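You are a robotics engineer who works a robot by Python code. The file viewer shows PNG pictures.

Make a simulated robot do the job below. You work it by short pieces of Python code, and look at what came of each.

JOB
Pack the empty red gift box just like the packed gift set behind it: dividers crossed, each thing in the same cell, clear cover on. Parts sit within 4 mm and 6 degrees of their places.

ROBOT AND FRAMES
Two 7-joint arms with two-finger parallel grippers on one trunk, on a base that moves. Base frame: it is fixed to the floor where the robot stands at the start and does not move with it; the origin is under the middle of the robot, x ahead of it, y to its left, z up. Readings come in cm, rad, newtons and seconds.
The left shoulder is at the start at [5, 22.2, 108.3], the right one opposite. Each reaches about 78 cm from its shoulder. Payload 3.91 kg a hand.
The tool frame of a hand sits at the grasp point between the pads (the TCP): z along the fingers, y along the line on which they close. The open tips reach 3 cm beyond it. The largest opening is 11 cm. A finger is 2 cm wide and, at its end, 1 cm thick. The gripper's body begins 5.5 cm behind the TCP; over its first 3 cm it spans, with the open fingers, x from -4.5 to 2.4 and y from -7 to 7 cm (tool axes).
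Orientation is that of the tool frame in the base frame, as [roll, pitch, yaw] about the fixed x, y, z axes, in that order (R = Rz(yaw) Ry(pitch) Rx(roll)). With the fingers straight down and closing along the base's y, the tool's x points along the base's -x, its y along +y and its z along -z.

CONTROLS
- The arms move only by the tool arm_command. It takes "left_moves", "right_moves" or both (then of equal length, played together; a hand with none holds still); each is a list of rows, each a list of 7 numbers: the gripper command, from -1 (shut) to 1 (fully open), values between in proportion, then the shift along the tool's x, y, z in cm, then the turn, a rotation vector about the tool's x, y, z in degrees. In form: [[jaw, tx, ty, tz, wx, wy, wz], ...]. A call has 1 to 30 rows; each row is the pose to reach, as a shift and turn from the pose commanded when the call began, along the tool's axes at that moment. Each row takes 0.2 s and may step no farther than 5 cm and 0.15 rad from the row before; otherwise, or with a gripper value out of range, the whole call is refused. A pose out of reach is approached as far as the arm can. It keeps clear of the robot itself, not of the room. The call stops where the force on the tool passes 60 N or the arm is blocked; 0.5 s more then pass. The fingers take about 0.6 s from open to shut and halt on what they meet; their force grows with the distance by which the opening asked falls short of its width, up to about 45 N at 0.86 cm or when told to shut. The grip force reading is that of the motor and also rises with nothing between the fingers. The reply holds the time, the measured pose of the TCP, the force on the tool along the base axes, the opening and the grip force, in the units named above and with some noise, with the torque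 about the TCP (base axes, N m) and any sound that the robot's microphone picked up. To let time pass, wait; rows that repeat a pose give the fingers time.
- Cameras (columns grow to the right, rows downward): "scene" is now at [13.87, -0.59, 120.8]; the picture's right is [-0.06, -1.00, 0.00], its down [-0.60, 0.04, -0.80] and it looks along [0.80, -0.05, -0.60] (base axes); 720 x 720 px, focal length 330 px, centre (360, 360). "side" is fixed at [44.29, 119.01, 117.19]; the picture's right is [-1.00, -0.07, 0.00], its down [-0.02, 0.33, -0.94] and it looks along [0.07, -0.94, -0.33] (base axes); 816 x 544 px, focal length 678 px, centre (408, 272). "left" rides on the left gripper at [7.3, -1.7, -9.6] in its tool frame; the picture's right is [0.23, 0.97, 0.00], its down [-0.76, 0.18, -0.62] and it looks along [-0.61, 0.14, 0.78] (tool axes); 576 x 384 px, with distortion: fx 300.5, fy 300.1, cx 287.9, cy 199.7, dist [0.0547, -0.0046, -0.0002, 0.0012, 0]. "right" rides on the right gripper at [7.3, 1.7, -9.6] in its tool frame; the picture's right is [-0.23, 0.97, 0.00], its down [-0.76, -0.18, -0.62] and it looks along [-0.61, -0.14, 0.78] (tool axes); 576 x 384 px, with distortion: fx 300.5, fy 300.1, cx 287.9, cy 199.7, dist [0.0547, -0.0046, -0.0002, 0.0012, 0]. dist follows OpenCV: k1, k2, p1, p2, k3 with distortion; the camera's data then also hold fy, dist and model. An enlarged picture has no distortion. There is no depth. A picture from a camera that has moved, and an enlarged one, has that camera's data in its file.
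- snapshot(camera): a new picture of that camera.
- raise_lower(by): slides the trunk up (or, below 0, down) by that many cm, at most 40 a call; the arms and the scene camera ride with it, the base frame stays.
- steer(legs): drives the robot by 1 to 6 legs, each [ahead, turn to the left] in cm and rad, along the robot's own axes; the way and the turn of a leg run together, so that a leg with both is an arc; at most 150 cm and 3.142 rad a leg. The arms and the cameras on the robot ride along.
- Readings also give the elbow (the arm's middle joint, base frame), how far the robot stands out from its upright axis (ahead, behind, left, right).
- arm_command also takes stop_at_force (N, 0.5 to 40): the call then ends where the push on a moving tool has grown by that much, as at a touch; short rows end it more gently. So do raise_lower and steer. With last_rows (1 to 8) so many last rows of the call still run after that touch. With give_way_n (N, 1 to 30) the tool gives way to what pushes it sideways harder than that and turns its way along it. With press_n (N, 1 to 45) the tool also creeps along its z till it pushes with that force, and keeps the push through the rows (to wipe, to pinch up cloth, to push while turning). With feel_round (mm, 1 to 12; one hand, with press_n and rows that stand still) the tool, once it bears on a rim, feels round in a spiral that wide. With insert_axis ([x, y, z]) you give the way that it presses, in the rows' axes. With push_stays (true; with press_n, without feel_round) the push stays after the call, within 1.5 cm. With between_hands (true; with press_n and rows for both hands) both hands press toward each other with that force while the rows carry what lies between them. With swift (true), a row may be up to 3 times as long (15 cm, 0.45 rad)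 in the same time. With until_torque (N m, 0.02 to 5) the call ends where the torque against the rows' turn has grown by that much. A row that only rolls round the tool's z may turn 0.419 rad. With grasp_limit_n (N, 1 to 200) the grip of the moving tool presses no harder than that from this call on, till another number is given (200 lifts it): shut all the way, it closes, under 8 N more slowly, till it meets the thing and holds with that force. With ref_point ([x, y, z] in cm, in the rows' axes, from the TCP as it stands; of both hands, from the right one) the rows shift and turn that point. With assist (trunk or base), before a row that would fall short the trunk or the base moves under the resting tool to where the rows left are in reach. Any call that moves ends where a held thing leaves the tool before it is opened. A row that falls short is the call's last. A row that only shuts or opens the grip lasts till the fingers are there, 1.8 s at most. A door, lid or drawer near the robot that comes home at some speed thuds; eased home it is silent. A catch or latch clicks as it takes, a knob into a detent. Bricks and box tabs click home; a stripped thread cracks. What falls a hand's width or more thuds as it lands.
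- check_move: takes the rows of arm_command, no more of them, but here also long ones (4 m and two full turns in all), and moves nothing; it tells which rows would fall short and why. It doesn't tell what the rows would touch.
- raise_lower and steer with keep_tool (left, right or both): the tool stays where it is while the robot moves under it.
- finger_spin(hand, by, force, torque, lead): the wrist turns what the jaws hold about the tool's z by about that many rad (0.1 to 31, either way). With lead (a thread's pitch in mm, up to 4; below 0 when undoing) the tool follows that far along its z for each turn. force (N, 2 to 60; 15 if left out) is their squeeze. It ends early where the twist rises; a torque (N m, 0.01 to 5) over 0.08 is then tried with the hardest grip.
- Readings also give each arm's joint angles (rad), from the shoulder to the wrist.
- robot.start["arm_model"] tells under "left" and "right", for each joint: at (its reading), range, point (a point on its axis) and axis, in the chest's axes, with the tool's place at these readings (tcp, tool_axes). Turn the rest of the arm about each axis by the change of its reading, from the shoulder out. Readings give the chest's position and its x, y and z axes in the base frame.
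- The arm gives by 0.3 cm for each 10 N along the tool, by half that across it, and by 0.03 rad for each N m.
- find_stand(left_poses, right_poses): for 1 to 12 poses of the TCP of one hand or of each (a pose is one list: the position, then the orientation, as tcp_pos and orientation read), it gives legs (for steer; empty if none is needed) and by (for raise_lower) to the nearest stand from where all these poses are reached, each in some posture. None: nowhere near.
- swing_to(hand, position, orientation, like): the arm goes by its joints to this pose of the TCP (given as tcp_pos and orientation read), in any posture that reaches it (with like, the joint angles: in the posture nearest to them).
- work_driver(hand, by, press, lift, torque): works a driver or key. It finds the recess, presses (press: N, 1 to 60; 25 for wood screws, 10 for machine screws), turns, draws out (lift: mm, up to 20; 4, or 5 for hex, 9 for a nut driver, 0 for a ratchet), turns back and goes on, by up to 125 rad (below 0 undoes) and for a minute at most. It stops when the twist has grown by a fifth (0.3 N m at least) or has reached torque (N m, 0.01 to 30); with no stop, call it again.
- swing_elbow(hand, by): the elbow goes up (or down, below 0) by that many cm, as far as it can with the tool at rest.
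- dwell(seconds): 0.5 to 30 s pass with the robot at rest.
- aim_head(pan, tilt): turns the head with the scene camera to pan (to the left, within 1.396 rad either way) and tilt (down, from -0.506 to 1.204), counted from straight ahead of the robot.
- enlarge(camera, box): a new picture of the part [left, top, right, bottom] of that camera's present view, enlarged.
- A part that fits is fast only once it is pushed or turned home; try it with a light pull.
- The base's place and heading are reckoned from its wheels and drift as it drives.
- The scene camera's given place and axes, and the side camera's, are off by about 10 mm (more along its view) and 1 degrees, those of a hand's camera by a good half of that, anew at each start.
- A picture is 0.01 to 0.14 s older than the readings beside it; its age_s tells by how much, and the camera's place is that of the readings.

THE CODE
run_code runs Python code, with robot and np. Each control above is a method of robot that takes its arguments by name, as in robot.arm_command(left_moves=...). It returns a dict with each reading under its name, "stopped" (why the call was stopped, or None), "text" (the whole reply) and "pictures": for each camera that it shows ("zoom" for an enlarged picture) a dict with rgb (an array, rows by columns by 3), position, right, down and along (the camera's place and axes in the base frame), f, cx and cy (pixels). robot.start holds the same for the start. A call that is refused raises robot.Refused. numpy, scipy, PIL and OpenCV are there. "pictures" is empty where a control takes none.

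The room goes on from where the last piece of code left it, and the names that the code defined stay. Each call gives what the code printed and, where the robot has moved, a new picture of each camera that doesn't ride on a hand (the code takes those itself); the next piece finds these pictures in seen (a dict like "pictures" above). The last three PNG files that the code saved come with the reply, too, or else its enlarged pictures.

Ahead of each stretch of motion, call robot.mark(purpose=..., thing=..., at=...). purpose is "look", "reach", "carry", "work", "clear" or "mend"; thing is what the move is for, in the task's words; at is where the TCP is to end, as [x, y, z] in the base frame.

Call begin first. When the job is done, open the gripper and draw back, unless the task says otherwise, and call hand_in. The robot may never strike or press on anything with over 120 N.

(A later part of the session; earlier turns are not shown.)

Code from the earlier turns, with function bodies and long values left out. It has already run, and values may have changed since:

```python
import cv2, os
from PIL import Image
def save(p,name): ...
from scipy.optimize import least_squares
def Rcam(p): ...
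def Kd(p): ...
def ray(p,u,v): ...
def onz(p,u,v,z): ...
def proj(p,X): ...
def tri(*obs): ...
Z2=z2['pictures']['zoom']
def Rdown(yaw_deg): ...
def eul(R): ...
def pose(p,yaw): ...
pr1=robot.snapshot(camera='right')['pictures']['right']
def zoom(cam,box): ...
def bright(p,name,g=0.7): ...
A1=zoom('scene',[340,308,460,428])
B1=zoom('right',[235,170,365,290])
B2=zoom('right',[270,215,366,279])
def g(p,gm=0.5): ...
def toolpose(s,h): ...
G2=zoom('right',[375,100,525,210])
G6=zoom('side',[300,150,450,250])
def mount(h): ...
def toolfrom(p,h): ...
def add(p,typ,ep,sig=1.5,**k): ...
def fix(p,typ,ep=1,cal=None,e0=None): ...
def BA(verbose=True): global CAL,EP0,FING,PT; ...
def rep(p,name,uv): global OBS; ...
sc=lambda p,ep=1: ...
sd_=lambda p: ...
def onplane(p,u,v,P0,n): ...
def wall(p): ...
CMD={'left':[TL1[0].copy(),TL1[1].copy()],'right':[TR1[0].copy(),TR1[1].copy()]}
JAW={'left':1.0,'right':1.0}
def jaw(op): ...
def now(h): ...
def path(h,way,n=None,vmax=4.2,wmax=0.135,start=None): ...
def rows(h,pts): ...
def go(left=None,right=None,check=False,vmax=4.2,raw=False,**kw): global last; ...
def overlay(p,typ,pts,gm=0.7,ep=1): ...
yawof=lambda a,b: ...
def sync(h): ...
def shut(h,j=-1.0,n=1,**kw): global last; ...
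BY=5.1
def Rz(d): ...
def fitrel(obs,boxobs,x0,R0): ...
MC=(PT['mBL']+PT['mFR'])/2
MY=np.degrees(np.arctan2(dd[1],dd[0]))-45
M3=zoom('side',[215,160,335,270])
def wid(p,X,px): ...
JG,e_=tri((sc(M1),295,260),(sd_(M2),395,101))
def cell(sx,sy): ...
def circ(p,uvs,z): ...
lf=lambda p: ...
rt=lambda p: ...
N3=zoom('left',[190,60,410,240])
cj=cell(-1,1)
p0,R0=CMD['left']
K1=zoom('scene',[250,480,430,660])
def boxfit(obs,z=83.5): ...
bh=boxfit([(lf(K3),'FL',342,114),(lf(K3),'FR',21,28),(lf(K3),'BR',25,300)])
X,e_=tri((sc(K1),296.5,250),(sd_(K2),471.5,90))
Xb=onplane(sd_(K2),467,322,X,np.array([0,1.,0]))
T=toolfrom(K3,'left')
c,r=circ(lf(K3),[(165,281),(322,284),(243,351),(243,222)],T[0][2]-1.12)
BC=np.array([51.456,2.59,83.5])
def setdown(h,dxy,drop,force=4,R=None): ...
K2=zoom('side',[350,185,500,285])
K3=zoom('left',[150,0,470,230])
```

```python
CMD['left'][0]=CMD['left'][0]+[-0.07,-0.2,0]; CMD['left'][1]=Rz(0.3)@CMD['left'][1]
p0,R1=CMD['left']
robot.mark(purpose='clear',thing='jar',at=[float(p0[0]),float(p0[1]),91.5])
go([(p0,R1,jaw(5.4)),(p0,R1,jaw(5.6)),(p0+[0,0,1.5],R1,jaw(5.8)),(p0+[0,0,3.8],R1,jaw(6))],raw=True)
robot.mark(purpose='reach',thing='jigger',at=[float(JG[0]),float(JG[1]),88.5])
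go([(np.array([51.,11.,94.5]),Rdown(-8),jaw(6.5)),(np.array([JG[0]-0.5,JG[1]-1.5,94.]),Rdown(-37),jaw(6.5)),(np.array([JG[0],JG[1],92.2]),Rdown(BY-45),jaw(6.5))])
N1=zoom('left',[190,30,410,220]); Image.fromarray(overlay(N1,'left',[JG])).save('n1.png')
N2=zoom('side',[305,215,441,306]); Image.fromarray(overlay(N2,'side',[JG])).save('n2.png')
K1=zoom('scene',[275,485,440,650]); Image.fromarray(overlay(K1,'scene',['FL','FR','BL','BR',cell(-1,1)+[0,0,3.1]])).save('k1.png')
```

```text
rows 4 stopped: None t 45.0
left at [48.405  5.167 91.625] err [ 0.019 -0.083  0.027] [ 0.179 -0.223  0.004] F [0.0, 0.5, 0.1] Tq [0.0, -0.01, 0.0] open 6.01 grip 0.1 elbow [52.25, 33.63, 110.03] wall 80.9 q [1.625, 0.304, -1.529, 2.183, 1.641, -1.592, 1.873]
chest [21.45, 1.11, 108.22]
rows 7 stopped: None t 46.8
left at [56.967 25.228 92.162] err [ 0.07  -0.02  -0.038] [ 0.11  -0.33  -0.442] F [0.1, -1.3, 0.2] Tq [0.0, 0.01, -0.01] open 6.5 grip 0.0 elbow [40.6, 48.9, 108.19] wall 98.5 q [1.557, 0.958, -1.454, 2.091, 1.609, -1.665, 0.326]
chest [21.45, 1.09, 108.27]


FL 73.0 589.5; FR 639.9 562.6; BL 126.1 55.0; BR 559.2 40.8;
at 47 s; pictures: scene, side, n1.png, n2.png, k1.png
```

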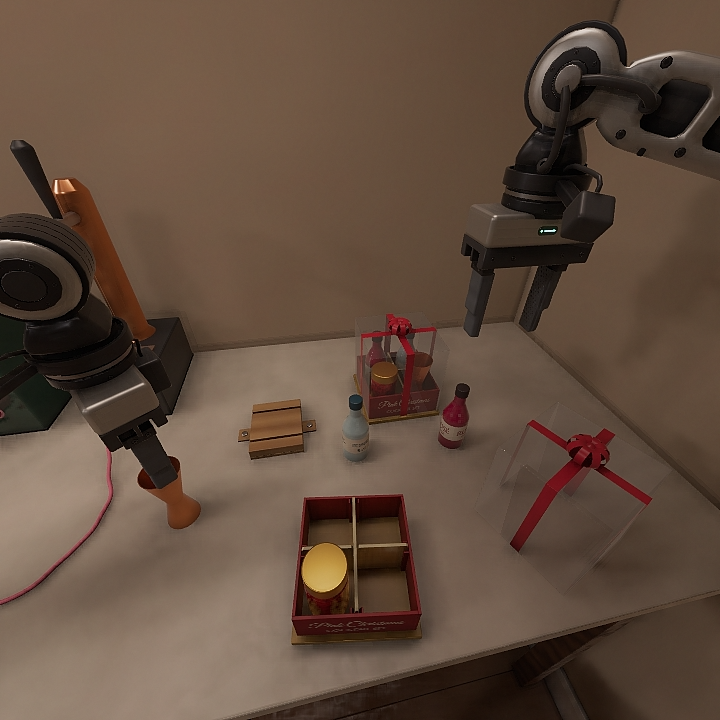

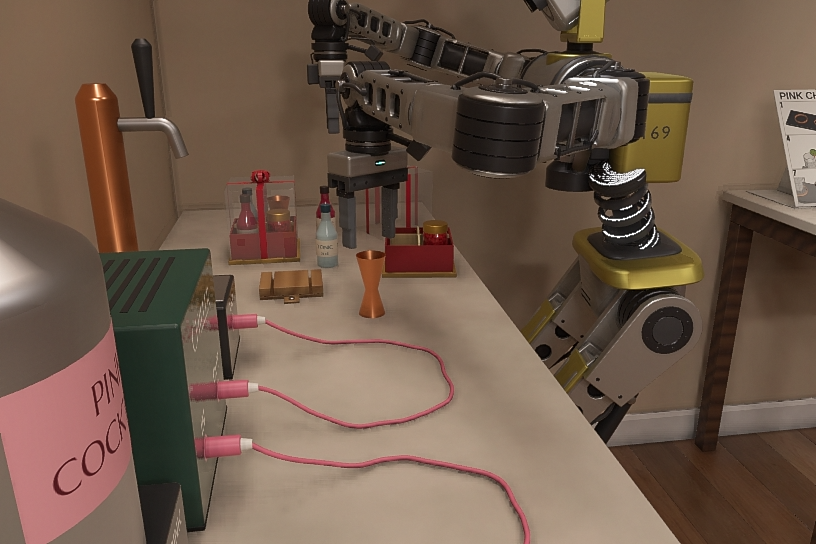

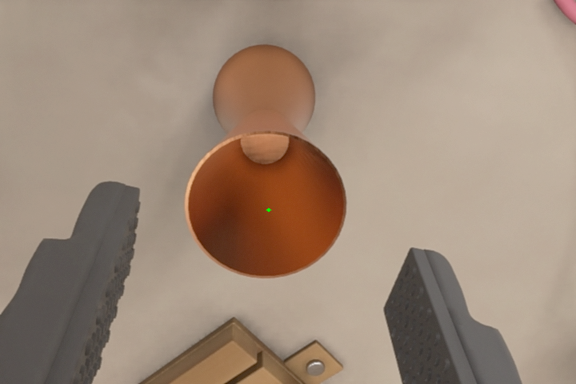

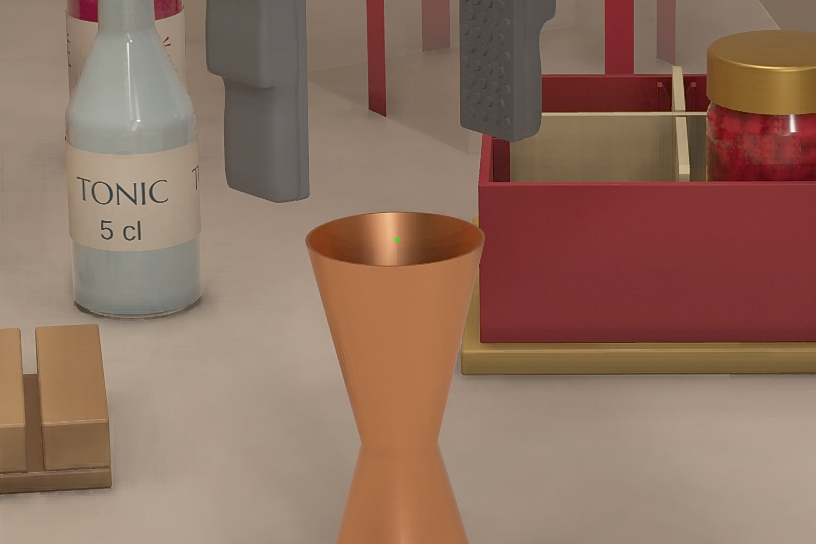

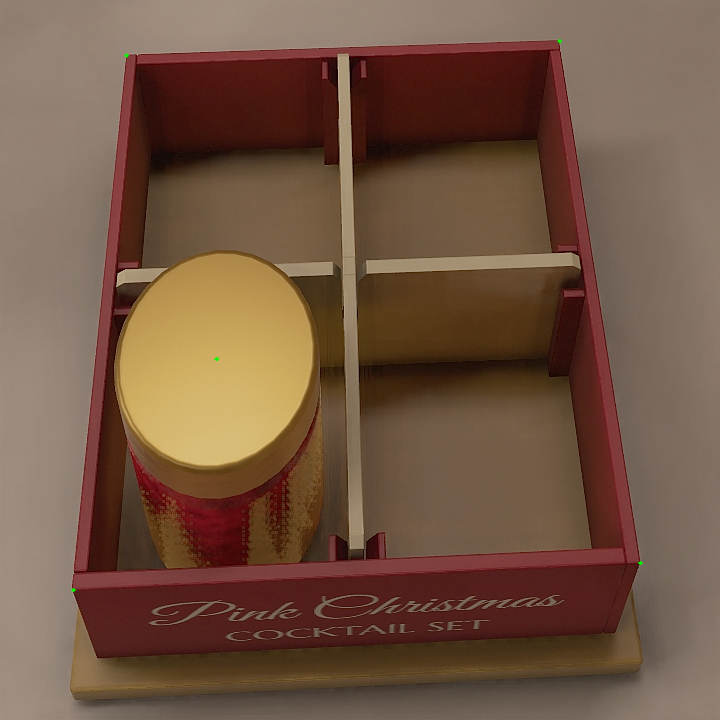

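```python
T=toolfrom(N1,'left')
c,r=circ(lf(N1),[(186,206),(347,206),(266,131),(266,278)],87.12); rel=c-T[0]; print(c,2*r,'rel',rel)
assert np.linalg.norm(rel[:2])<0.4
p0,R0=CMD['left']
go([(p0+[rel[0],rel[1],rel[2]+1.35],R0,jaw(5.4))],vmax=2.0)
shut('left',grasp_limit_n=15)
N3=zoom('left',[190,60,410,240]); bright(N3,'n3.png')
N4=zoom('side',[305,228,441,319]); Image.fromarray(overlay(N4,'side',[JG])).save('n4.png')
```

```text
[56.861 25.211 87.12 ] 4.32801305693758 rel [-0.105 -0.017 -5.042]
rows 2 stopped: None t 47.7
left at [56.902 25.285 88.563] err [0.11  0.055 0.055] [ 0.119 -0.43  -0.134] F [-0.4, 0.0, 0.5] Tq [0.02, 0.0, 0.02] open 5.37 grip 0.1 elbow [40.04, 48.8, 106.83] wall 98.5 q [1.48, 0.965, -1.494, 2.103, 1.518, -1.597, 0.332]
chest [21.45, 1.11, 108.27]
stopped None open 4.22 grip 12.5 F [0.3, -0.2, 0.6] Tq [0.01, -0.03, -0.04] [56.836 25.38  88.586]
at 49 s; pictures: scene, side, n3.png, n4.png
```

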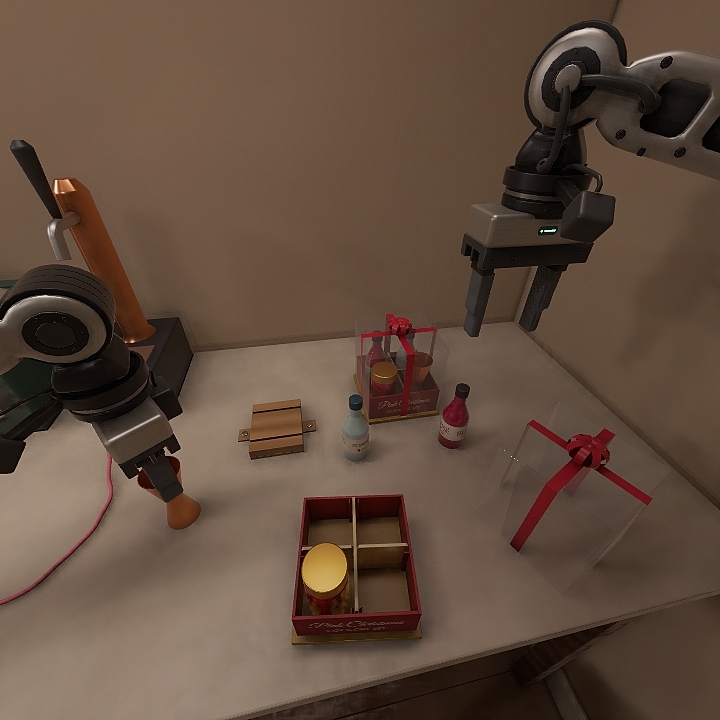

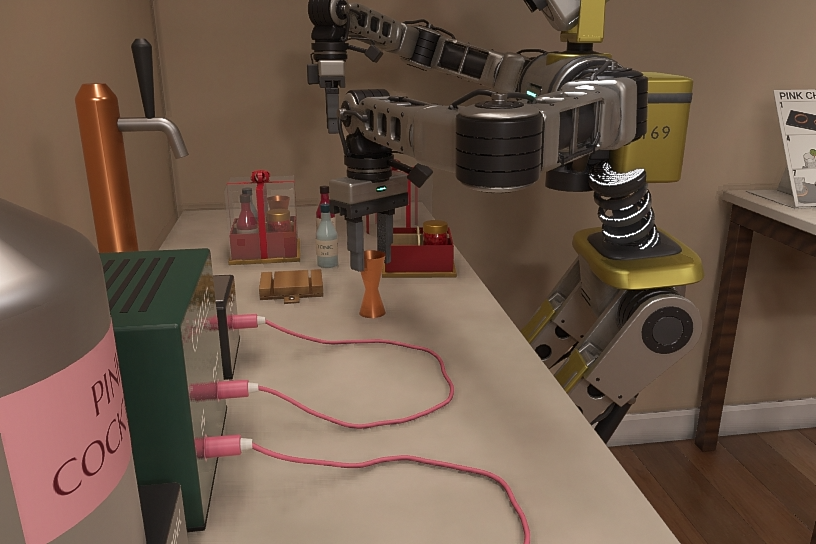

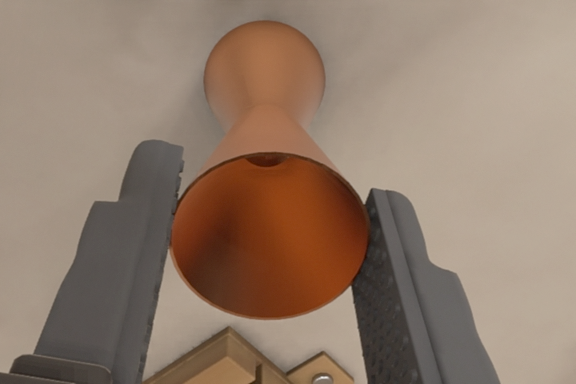

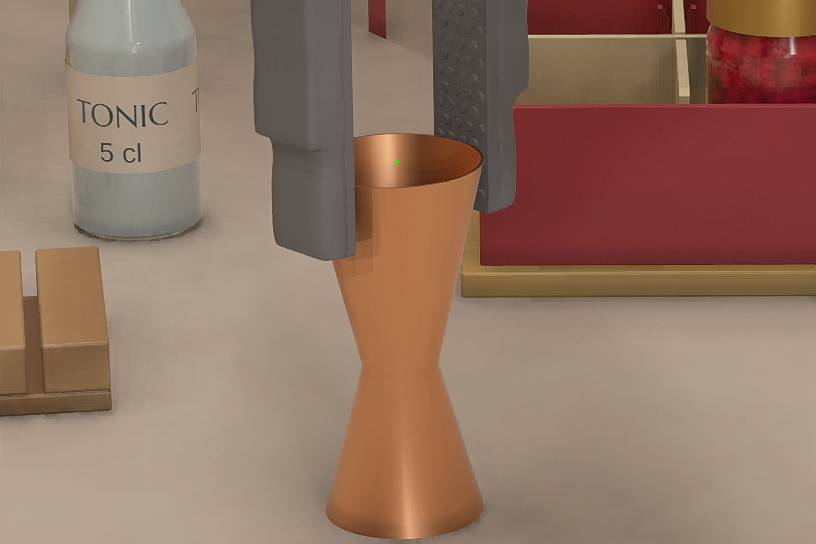

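```python
cg=cell(-1,-1)
robot.mark(purpose='carry',thing='jigger',at=[float(cg[0]),float(cg[1]),89.3])
p0,R0=CMD['left']
go([(p0+[0,-0.3,4.],R0,-1),(np.array([55.8,17,98.5]),R0,-1),(np.array([52.,3.5,99.5]),R0,-1),(np.array([cg[0]+0.2,cg[1],97.8]),R0,-1),(np.array([cg[0],cg[1],95.2]),R0,-1)],vmax=3.4)
K1=zoom('scene',[280,480,460,660]); bright(K1,'k1.png')
K2=zoom('side',[350,170,500,270]); bright(K2,'k2.png')
K3=zoom('left',[170,0,470,230]); bright(K3,'k3.png')
```

```text
rows 13 stopped: None t 52.1
left at [48.914 -0.661 95.159] err [ 0.071 -0.126 -0.041] [ 0.148 -0.238 -0.055] F [0.0, 0.2, -0.3] Tq [0.0, 0.02, 0.02] open 4.22 grip 12.7 elbow [53.36, 27.78, 112.52] wall 74.9 q [1.707, 0.098, -1.475, 1.993, 1.735, -1.618, 1.103]
chest [21.46, 1.11, 108.26]
at 52 s; pictures: scene, side, k1.png, k2.png, k3.png
```

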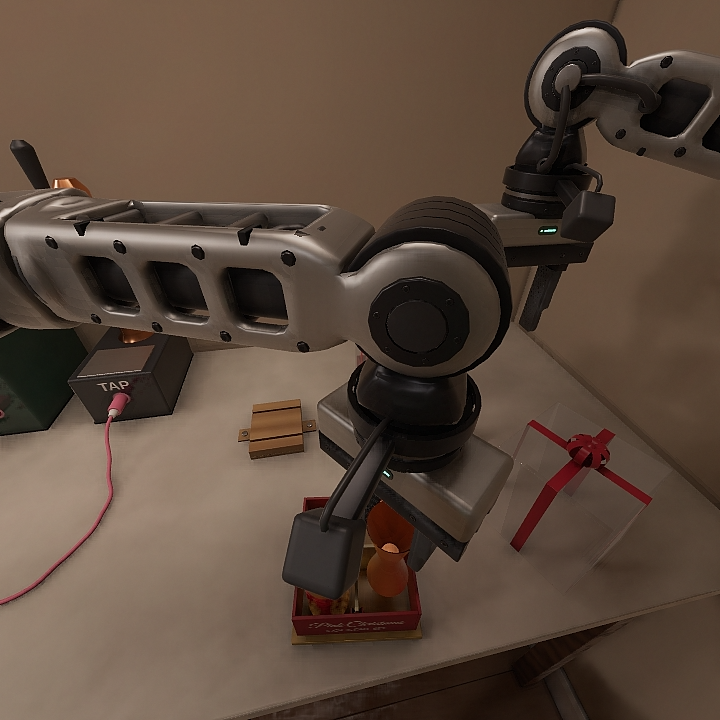

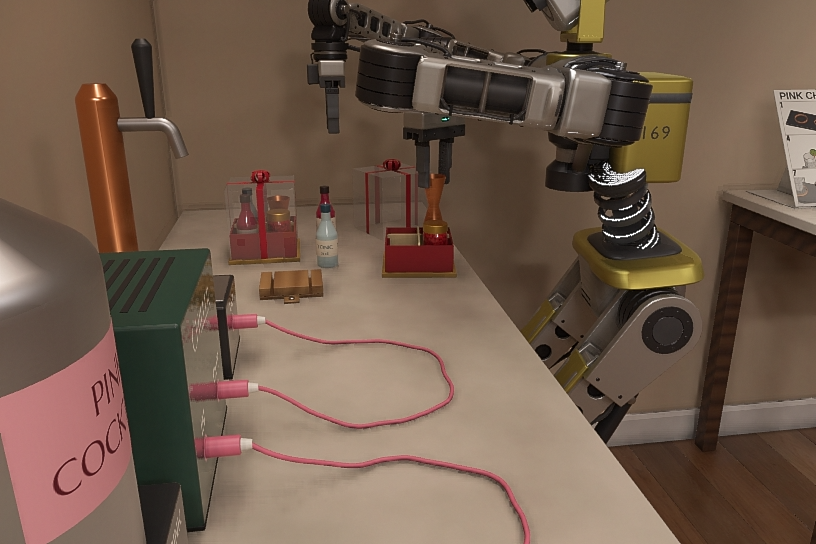

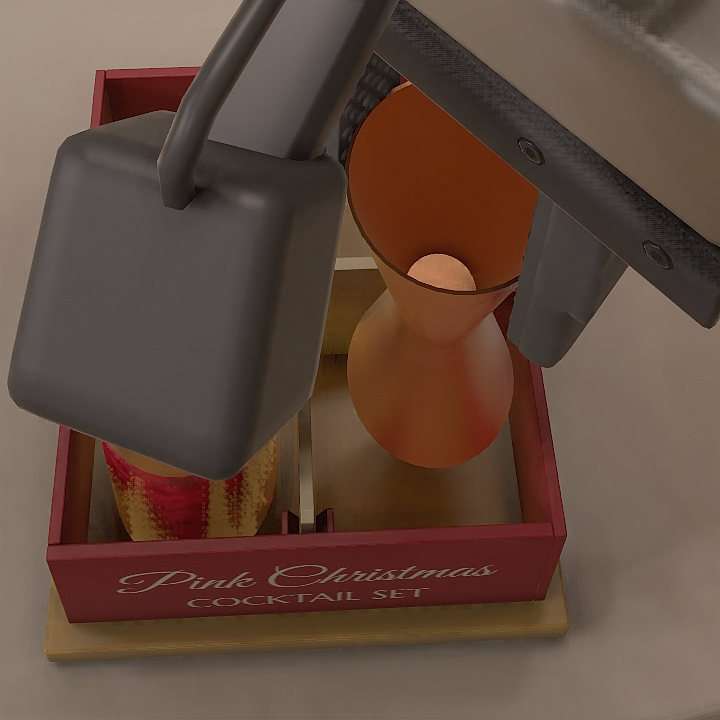

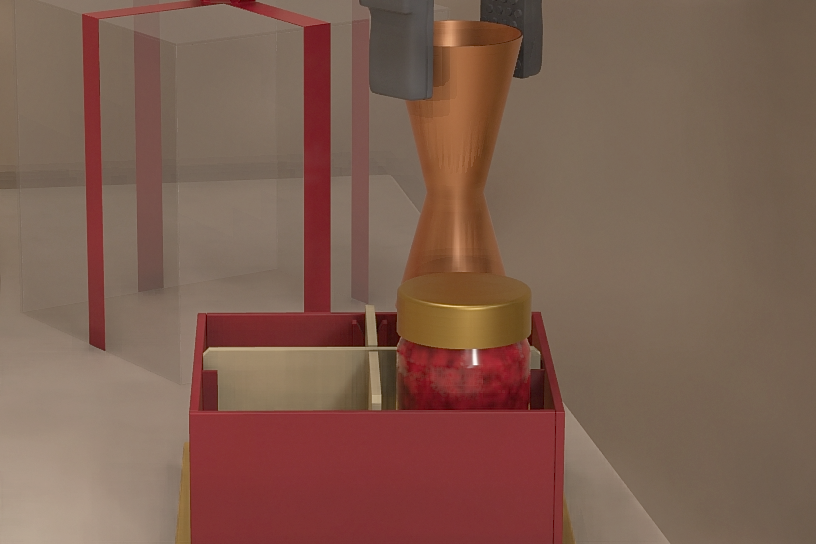

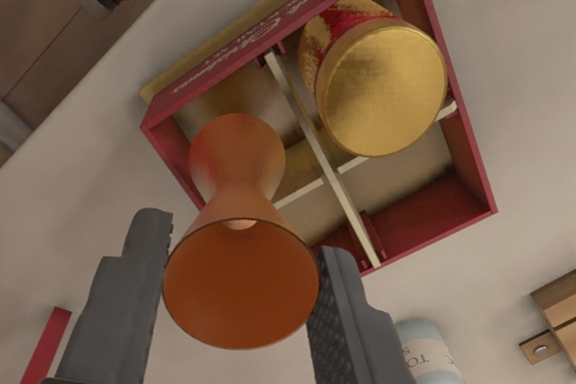

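```python
bs=boxfit([(sc(K1),'FL',46,559),(sc(K1),'FR',567,535),(sc(K1),'BL',95,71)])
c,r=circ(sc(K1),[(347,372),(514,378),(434,468),(372,440),(495,435)],84.65); print('foot scene',c,2*r,Rz(BY).T@(c-np.r_[bs[:2],0]))
bh=boxfit([(lf(K3),'FR',139,126),(lf(K3),'BL',498,211)])
c2,r=circ(lf(K3),[(190,160),(286,160),(238,113),(204,127),(272,127)],84.65); print('foot hand',c2,2*r,Rz(BY).T@(c2-np.r_[bh[:2],0]))
c3,r=circ(lf(K3),[(164,284),(320,284),(242,349),(242,218)],93.75); print('rim hand',c3,2*r,Rz(BY).T@(c3-np.r_[bh[:2],0]))
for uv in [(455.5,192),(453.5,272)]:
    X=onplane(sd_(K2),*uv,c,np.array([0,1.,0])); print(X,Rz(BY).T@(X-BC))
```

```text
box [51.465  2.611  5.197] res [-0.1  1.  -0.2 -0.3  0.4 -1.3]
foot scene [48.913 -0.633 84.65 ] 3.984962212570435 [-2.831 -3.005 84.65 ]
box [51.346  2.473  5.06 ] res [-1.2 -0.1  1.4  0.8]
foot hand [48.882 -0.701 84.65 ] 3.9230162558697668 [-2.736 -2.942 84.65 ]
rim hand [48.988 -0.65  93.75 ] 4.2316327016832185 [-2.627 -2.902 93.75 ]
[48.955 -0.633 88.385] [-2.778 -2.988  4.885]
[48.991 -0.633 85.656] [-2.741 -2.991  2.156]
at 52 s; pictures: none, as the robot has not moved
```

```python
setdown('left',(-0.11,0.10),5.9,force=3)
K1=zoom('scene',[280,480,460,660]); bright(K1,'k1.png')
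K2=zoom('side',[350,185,500,285]); Image.fromarray(overlay(K2,'side',[cell(-1,-1)+[0,0,4.4]])).save('k2.png')
K3=zoom('left',[150,0,470,230]); Image.fromarray(overlay(K3,'left',['FL','FR','BL',cell(-1,-1)+[0,0,4.4]])).save('k3.png')
```

```text
rows 17 stopped: stopped in row 16 (left hand): the force on the tool changed by as much as was asked; the commanded pose now lies on the row's line, as far along as the tool got t 55.8
left at [48.756 -0.478 89.313] err [ 0.031 -0.033  0.363] [ 0.137 -0.262 -0.097] F [0.2, -0.8, -0.6] Tq [0.0, -0.03, -0.02] open 4.22 grip 13.5 elbow [53.29, 27.88, 109.76] wall 75.1 q [1.62, 0.103, -1.611, 2.025, 1.595, -1.524, 1.117]
chest [21.58, 1.21, 108.32]

FL 489.5 -43.4; FR 130.4 190.5; BL 578.3 287.1;
at 56 s; pictures: scene, side, k1.png, k2.png, k3.png
```

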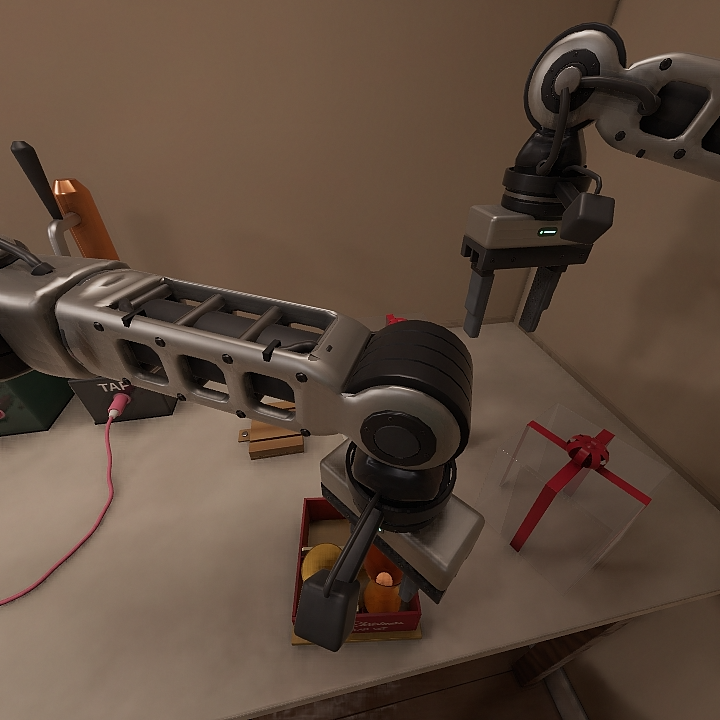

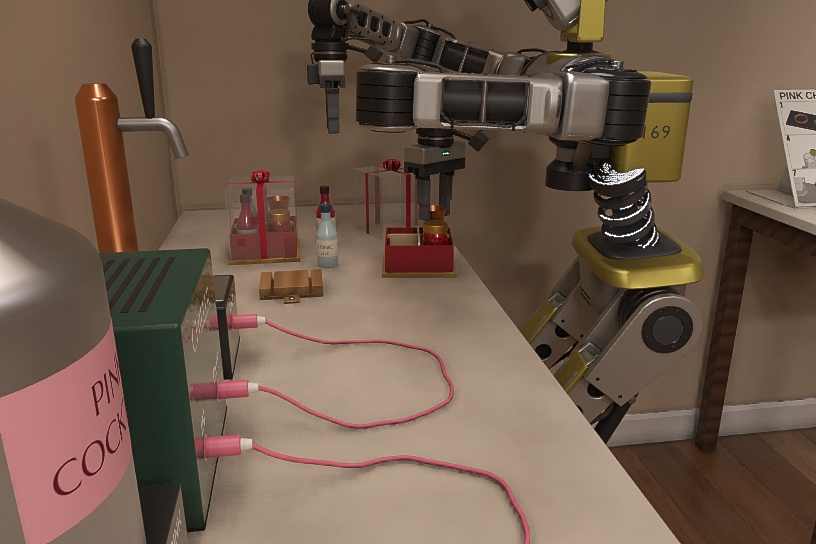

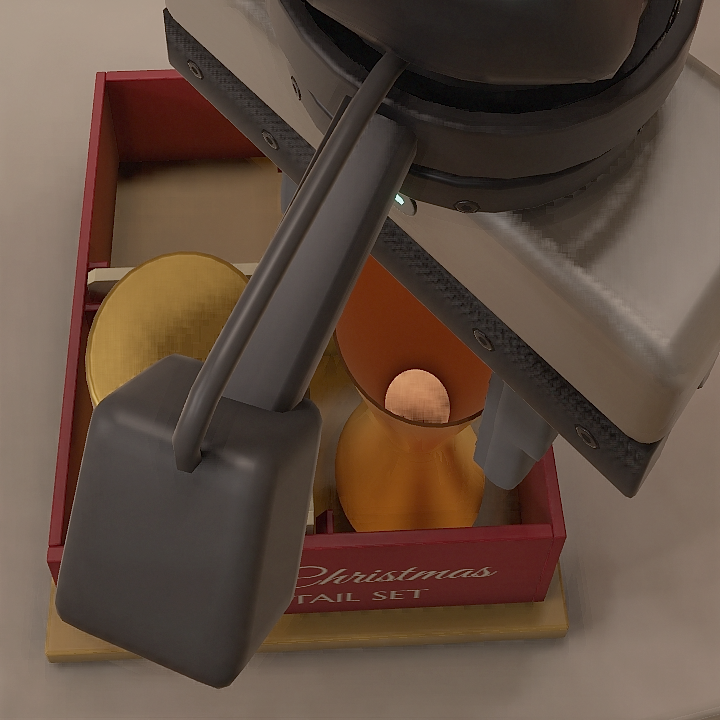

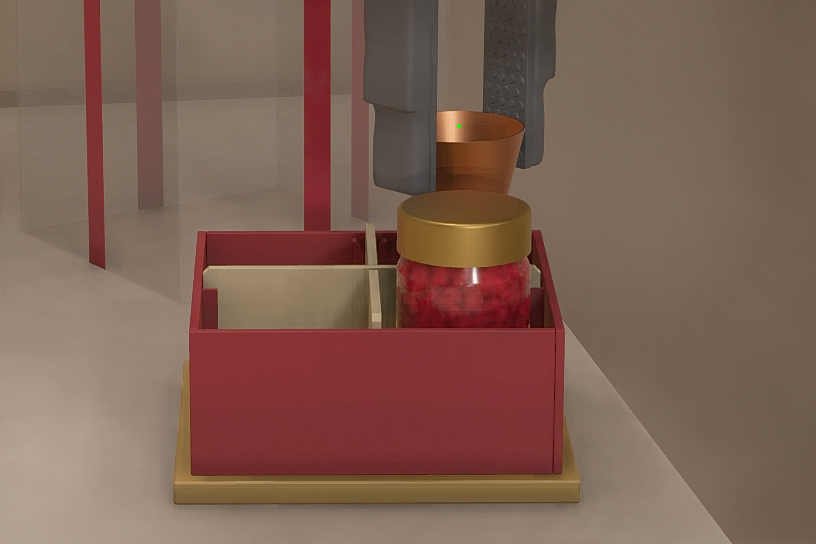

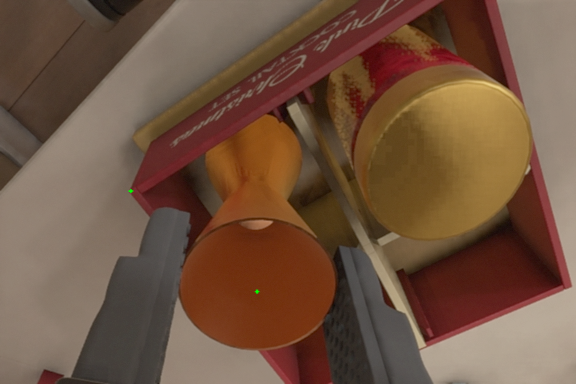

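```python
def unwrap(p,c,z0,yaw=0,r=1.96):
    a=np.radians(np.arange(0,360,1/3.)); zs=z0+np.arange(5.6,1.4,-1/60.)
    A,Zz=np.meshgrid(a+np.radians(yaw),zs); n=np.stack([np.cos(A),np.sin(A),0*A],-1)
    X=np.stack([c[0]+r*np.cos(A),c[1]+r*np.sin(A),Zz],-1)
    uv=proj(p,X.reshape(-1,3)).reshape(A.shape+(2,)).astype(np.float32)
    im=cv2.remap(g(p,.6),uv[...,0],uv[...,1],cv2.INTER_CUBIC)
    im[((p['position']-X)*n).sum(-1)<0]=0
    im=cv2.resize(im,(1080,130),interpolation=cv2.INTER_AREA)
    for k in range(0,360,30): cv2.putText(im,str(k),(k*3+2,10),0,0.35,(0,255,0)); cv2.line(im,(k*3,0),(k*3,8),(0,255,0))
    return im
mt=MC+Rz(MY)@[2.88,-2.88,0]; mr=MC+Rz(MY)@[2.88,2.88,0]
ims=[unwrap(sd_(M3),PT['ton'],78),unwrap(rt(G2),PT['ton'],78)*0+unwrap(rt(pr1),PT['ton'],78),unwrap(sc(Z2,0),PT['ros'],78),unwrap(sd_(G6),PT['ros'],78),unwrap(sc(A1),mt,78.7,MY),unwrap(rt(B2),mt,78.7,MY),unwrap(sc(A1),mr,78.7,MY),unwrap(rt(B1),mr,78.7,MY)]
Image.fromarray(np.vstack(ims)).save('u.png')
```

```text
at 56 s; pictures: u.png
```

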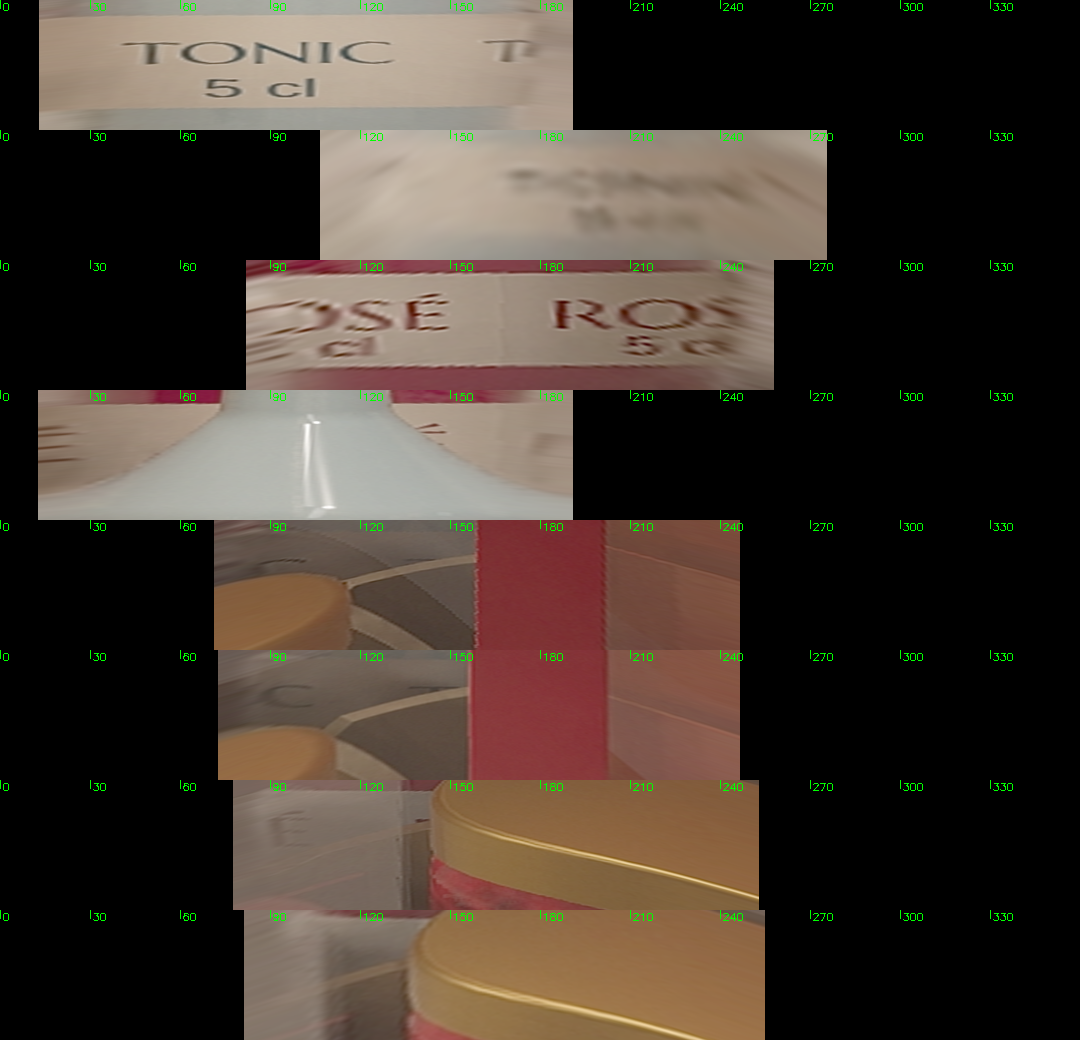

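```python
p0,R1=CMD['left']
robot.mark(purpose='clear',thing='jigger',at=[float(p0[0]),float(p0[1]),93.0])
go([(p0,R1,jaw(5.2)),(p0,R1,jaw(5.4)),(p0+[0,0,1.5],R1,jaw(5.6)),(p0+[0,0,3.8],R1,jaw(5.8))],raw=True)
RS=PT['ros']
robot.mark(purpose='reach',thing='rosé bottle',at=[float(RS[0]),float(RS[1]),90.4])
go(left=[(np.array([48.5,7.,97.5]),Rdown(-35),jaw(7)),(np.array([48.,31.,101.]),Rdown(-10),jaw(9))],
   right=[(np.array([RS[0]-0.2,RS[1]-0.2,97.]),Rdown(13.5),jaw(4.4)),(np.array([RS[0],RS[1],93.8]),Rdown(13.5),jaw(4.0))])
N1=zoom('right',[200,50,380,200]); Image.fromarray(overlay(N1,'right',['ros'])).save('n1.png')
N2=zoom('side',[260,140,396,231]); Image.fromarray(overlay(N2,'side',['ros'])).save('n2.png')
K1=zoom('scene',[275,485,440,650]); Image.fromarray(overlay(K1,'scene',['FL','FR','BL','BR',cell(-1,1)+[0,0,3.1],cell(-1,-1)+[0,0,4.35]])).save('k1.png')
```

```text
rows 4 stopped: None t 57.5
left at [48.801 -0.484 93.089] err [ 0.076 -0.039 -0.022] [ 0.075 -0.371 -0.145] F [-0.7, 0.0, 0.1] Tq [0.01, 0.01, 0.02] open 5.85 grip 0.0 elbow [53.58, 28.09, 111.68] wall 75.2 q [1.679, 0.105, -1.522, 2.016, 1.688, -1.581, 1.112]
chest [21.58, 1.21, 108.32]
rows 9 stopped: None t 60.0
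left at [ 48.04   31.068 101.084] err [0.04  0.068 0.084] [ 0.241 -0.325 -0.106] F [-0.4, 0.4, 0.1] Tq [0.0, -0.03, -0.01] open 8.99 grip 0.1 elbow [31.25, 52.83, 110.91] wall 104.5 q [1.752, 1.278, -1.269, 2.302, 1.932, -1.88, 0.808]
right at [ 71.15  -11.362  93.687] err [ 0.18  -0.028 -0.113] [ 0.159  0.099 -0.175] F [-0.6, -1.3, 0.0] Tq [-0.01, -0.01, -0.01] open 3.99 grip 0.1 elbow [54.77, -34.73, 110.88] wall 13.8 q [1.674, 0.684, -1.571, 1.609, -1.487, 1.63, -2.342]
chest [21.44, 1.35, 108.34]
ros 289.1 243.3; 
ros 386.7 277.2; 
FL 73.9 588.6; FR 641.2 561.7; BL 126.8 54.0; BR 560.2 39.9;
at 60 s; pictures: scene, side, n1.png, n2.png, k1.png
```

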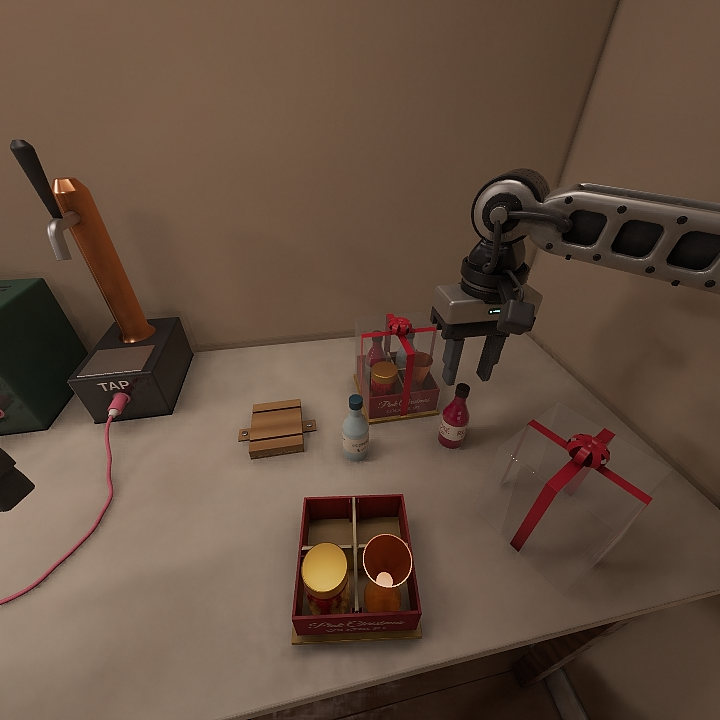

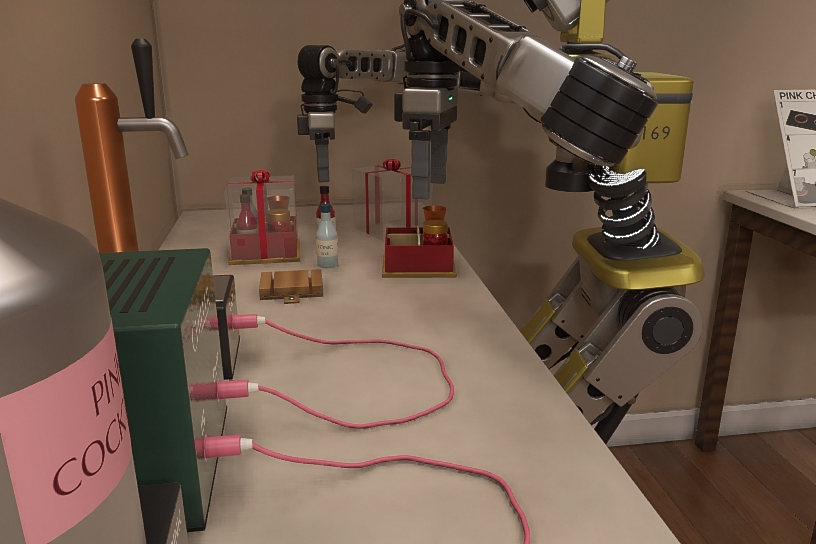

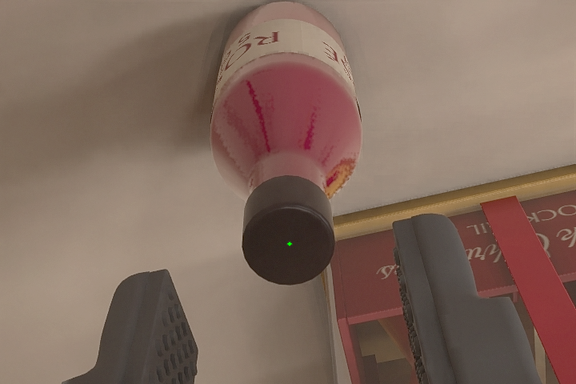

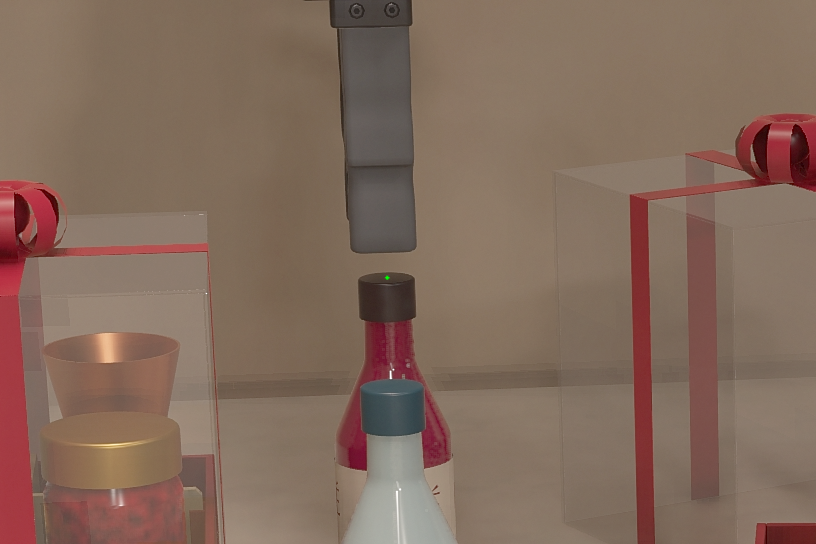

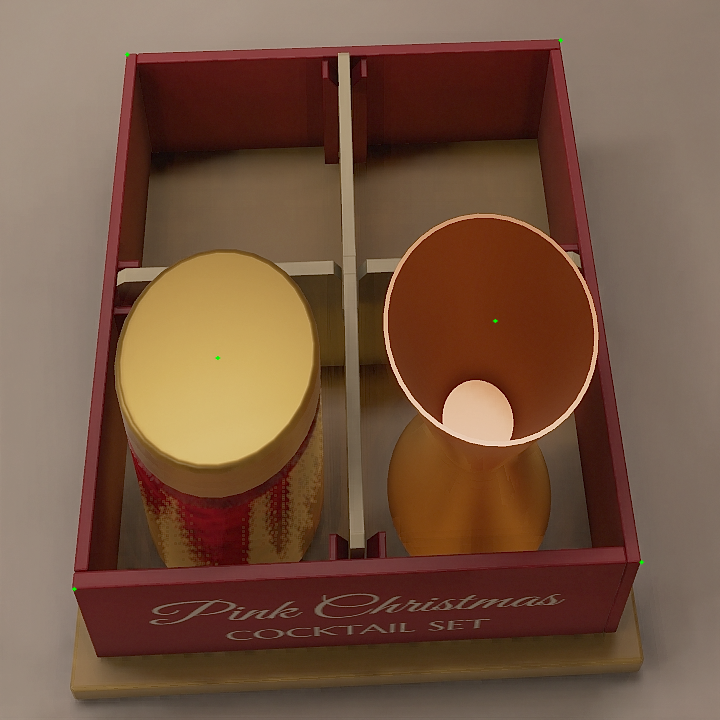

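```python
CMD['right'][0]=CMD['right'][0]+[0.16,-0.02,-0.08]
p0,R0=CMD['right']
go(right=[(np.array([RS[0],RS[1],90.5]),R0,jaw(3.0))],vmax=2.0)
shut('right',grasp_limit_n=25)
N3=zoom('right',[200,50,380,200]); Image.fromarray(overlay(N3,'right',['ros'])).save('n3.png')
N4=zoom('scene',[400,350,520,470]); Image.fromarray(overlay(N4,'scene',['ros'])).save('n4.png')
```

```text
rows 2 stopped: None t 60.8
right at [ 71.012 -11.385  90.401] err [ 0.042 -0.051 -0.099] [ 0.112  0.143 -0.138] F [0.4, 0.1, -0.2] Tq [0.01, 0.02, 0.0] open 3.01 grip 0.0 elbow [54.7, -35.37, 109.45] wall 13.2 q [1.616, 0.691, -1.595, 1.625, -1.534, 1.573, -2.335]
chest [21.45, 1.35, 108.35]
stopped None open 1.8 grip 22.2 F [0.0, -1.6, -0.2] Tq [-0.02, -0.02, 0.01] [ 71.004 -11.365  90.57 ]
ros 291.5 342.9; 
ros 379.4 223.3;
at 62 s; pictures: scene, side, n3.png, n4.png
```

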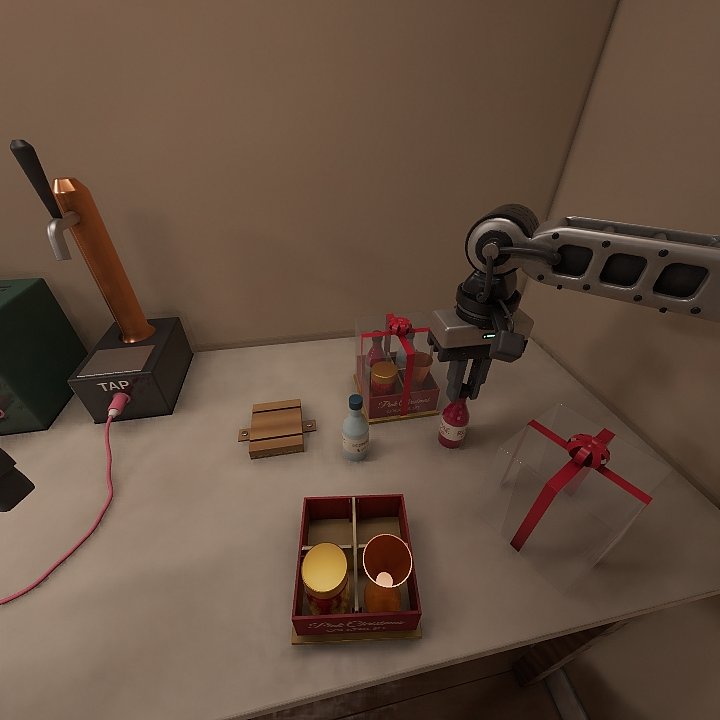

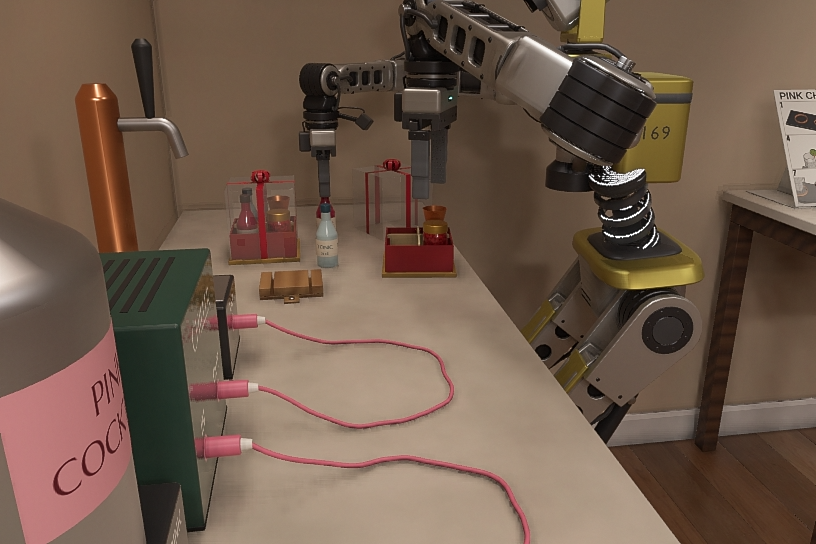

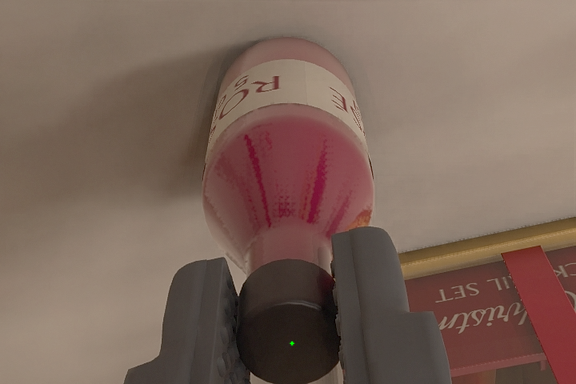

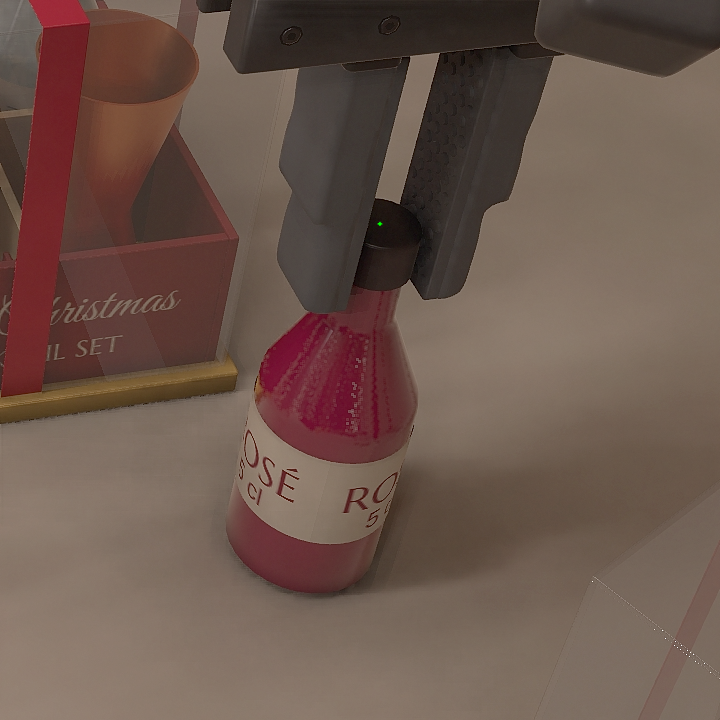

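```python
cr=cell(1,1)
robot.mark(purpose='carry',thing='rosé bottle',at=[float(cr[0]),float(cr[1]),91.2])
p0,R0=CMD['right']
go(right=[(p0+[-0.2,0,3.5],R0,-1),(np.array([66.5,-7.5,98.5]),Rdown(2),-1),(np.array([60.,0,100.]),Rdown(-15),-1),(np.array([cr[0]+0.6,cr[1]-0.3,99.2]),Rdown(-28.5),-1),(np.array([cr[0],cr[1],97.1]),Rdown(-28.5),-1)],vmax=3.4)
K1=zoom('scene',[255,440,435,620]); bright(K1,'k1.png')
K2=zoom('side',[340,150,520,270]); bright(K2,'k2.png')
K3=zoom('right',[130,0,430,230]); bright(K3,'k3.png')
```

```text
rows 11 stopped: None t 64.5
right at [54.21   5.729 97.086] err [ 0.141  0.014 -0.014] [ 0.227 -0.058  0.143] F [0.0, 0.0, 0.1] Tq [0.01, -0.01, 0.0] open 1.76 grip 21.4 elbow [57.62, -23.19, 115.7] wall 24.4 q [1.829, 0.255, -1.566, 1.909, -1.312, 1.55, -0.885]
chest [21.52, 1.22, 108.51]
at 64 s; pictures: scene, side, k1.png, k2.png, k3.png
```

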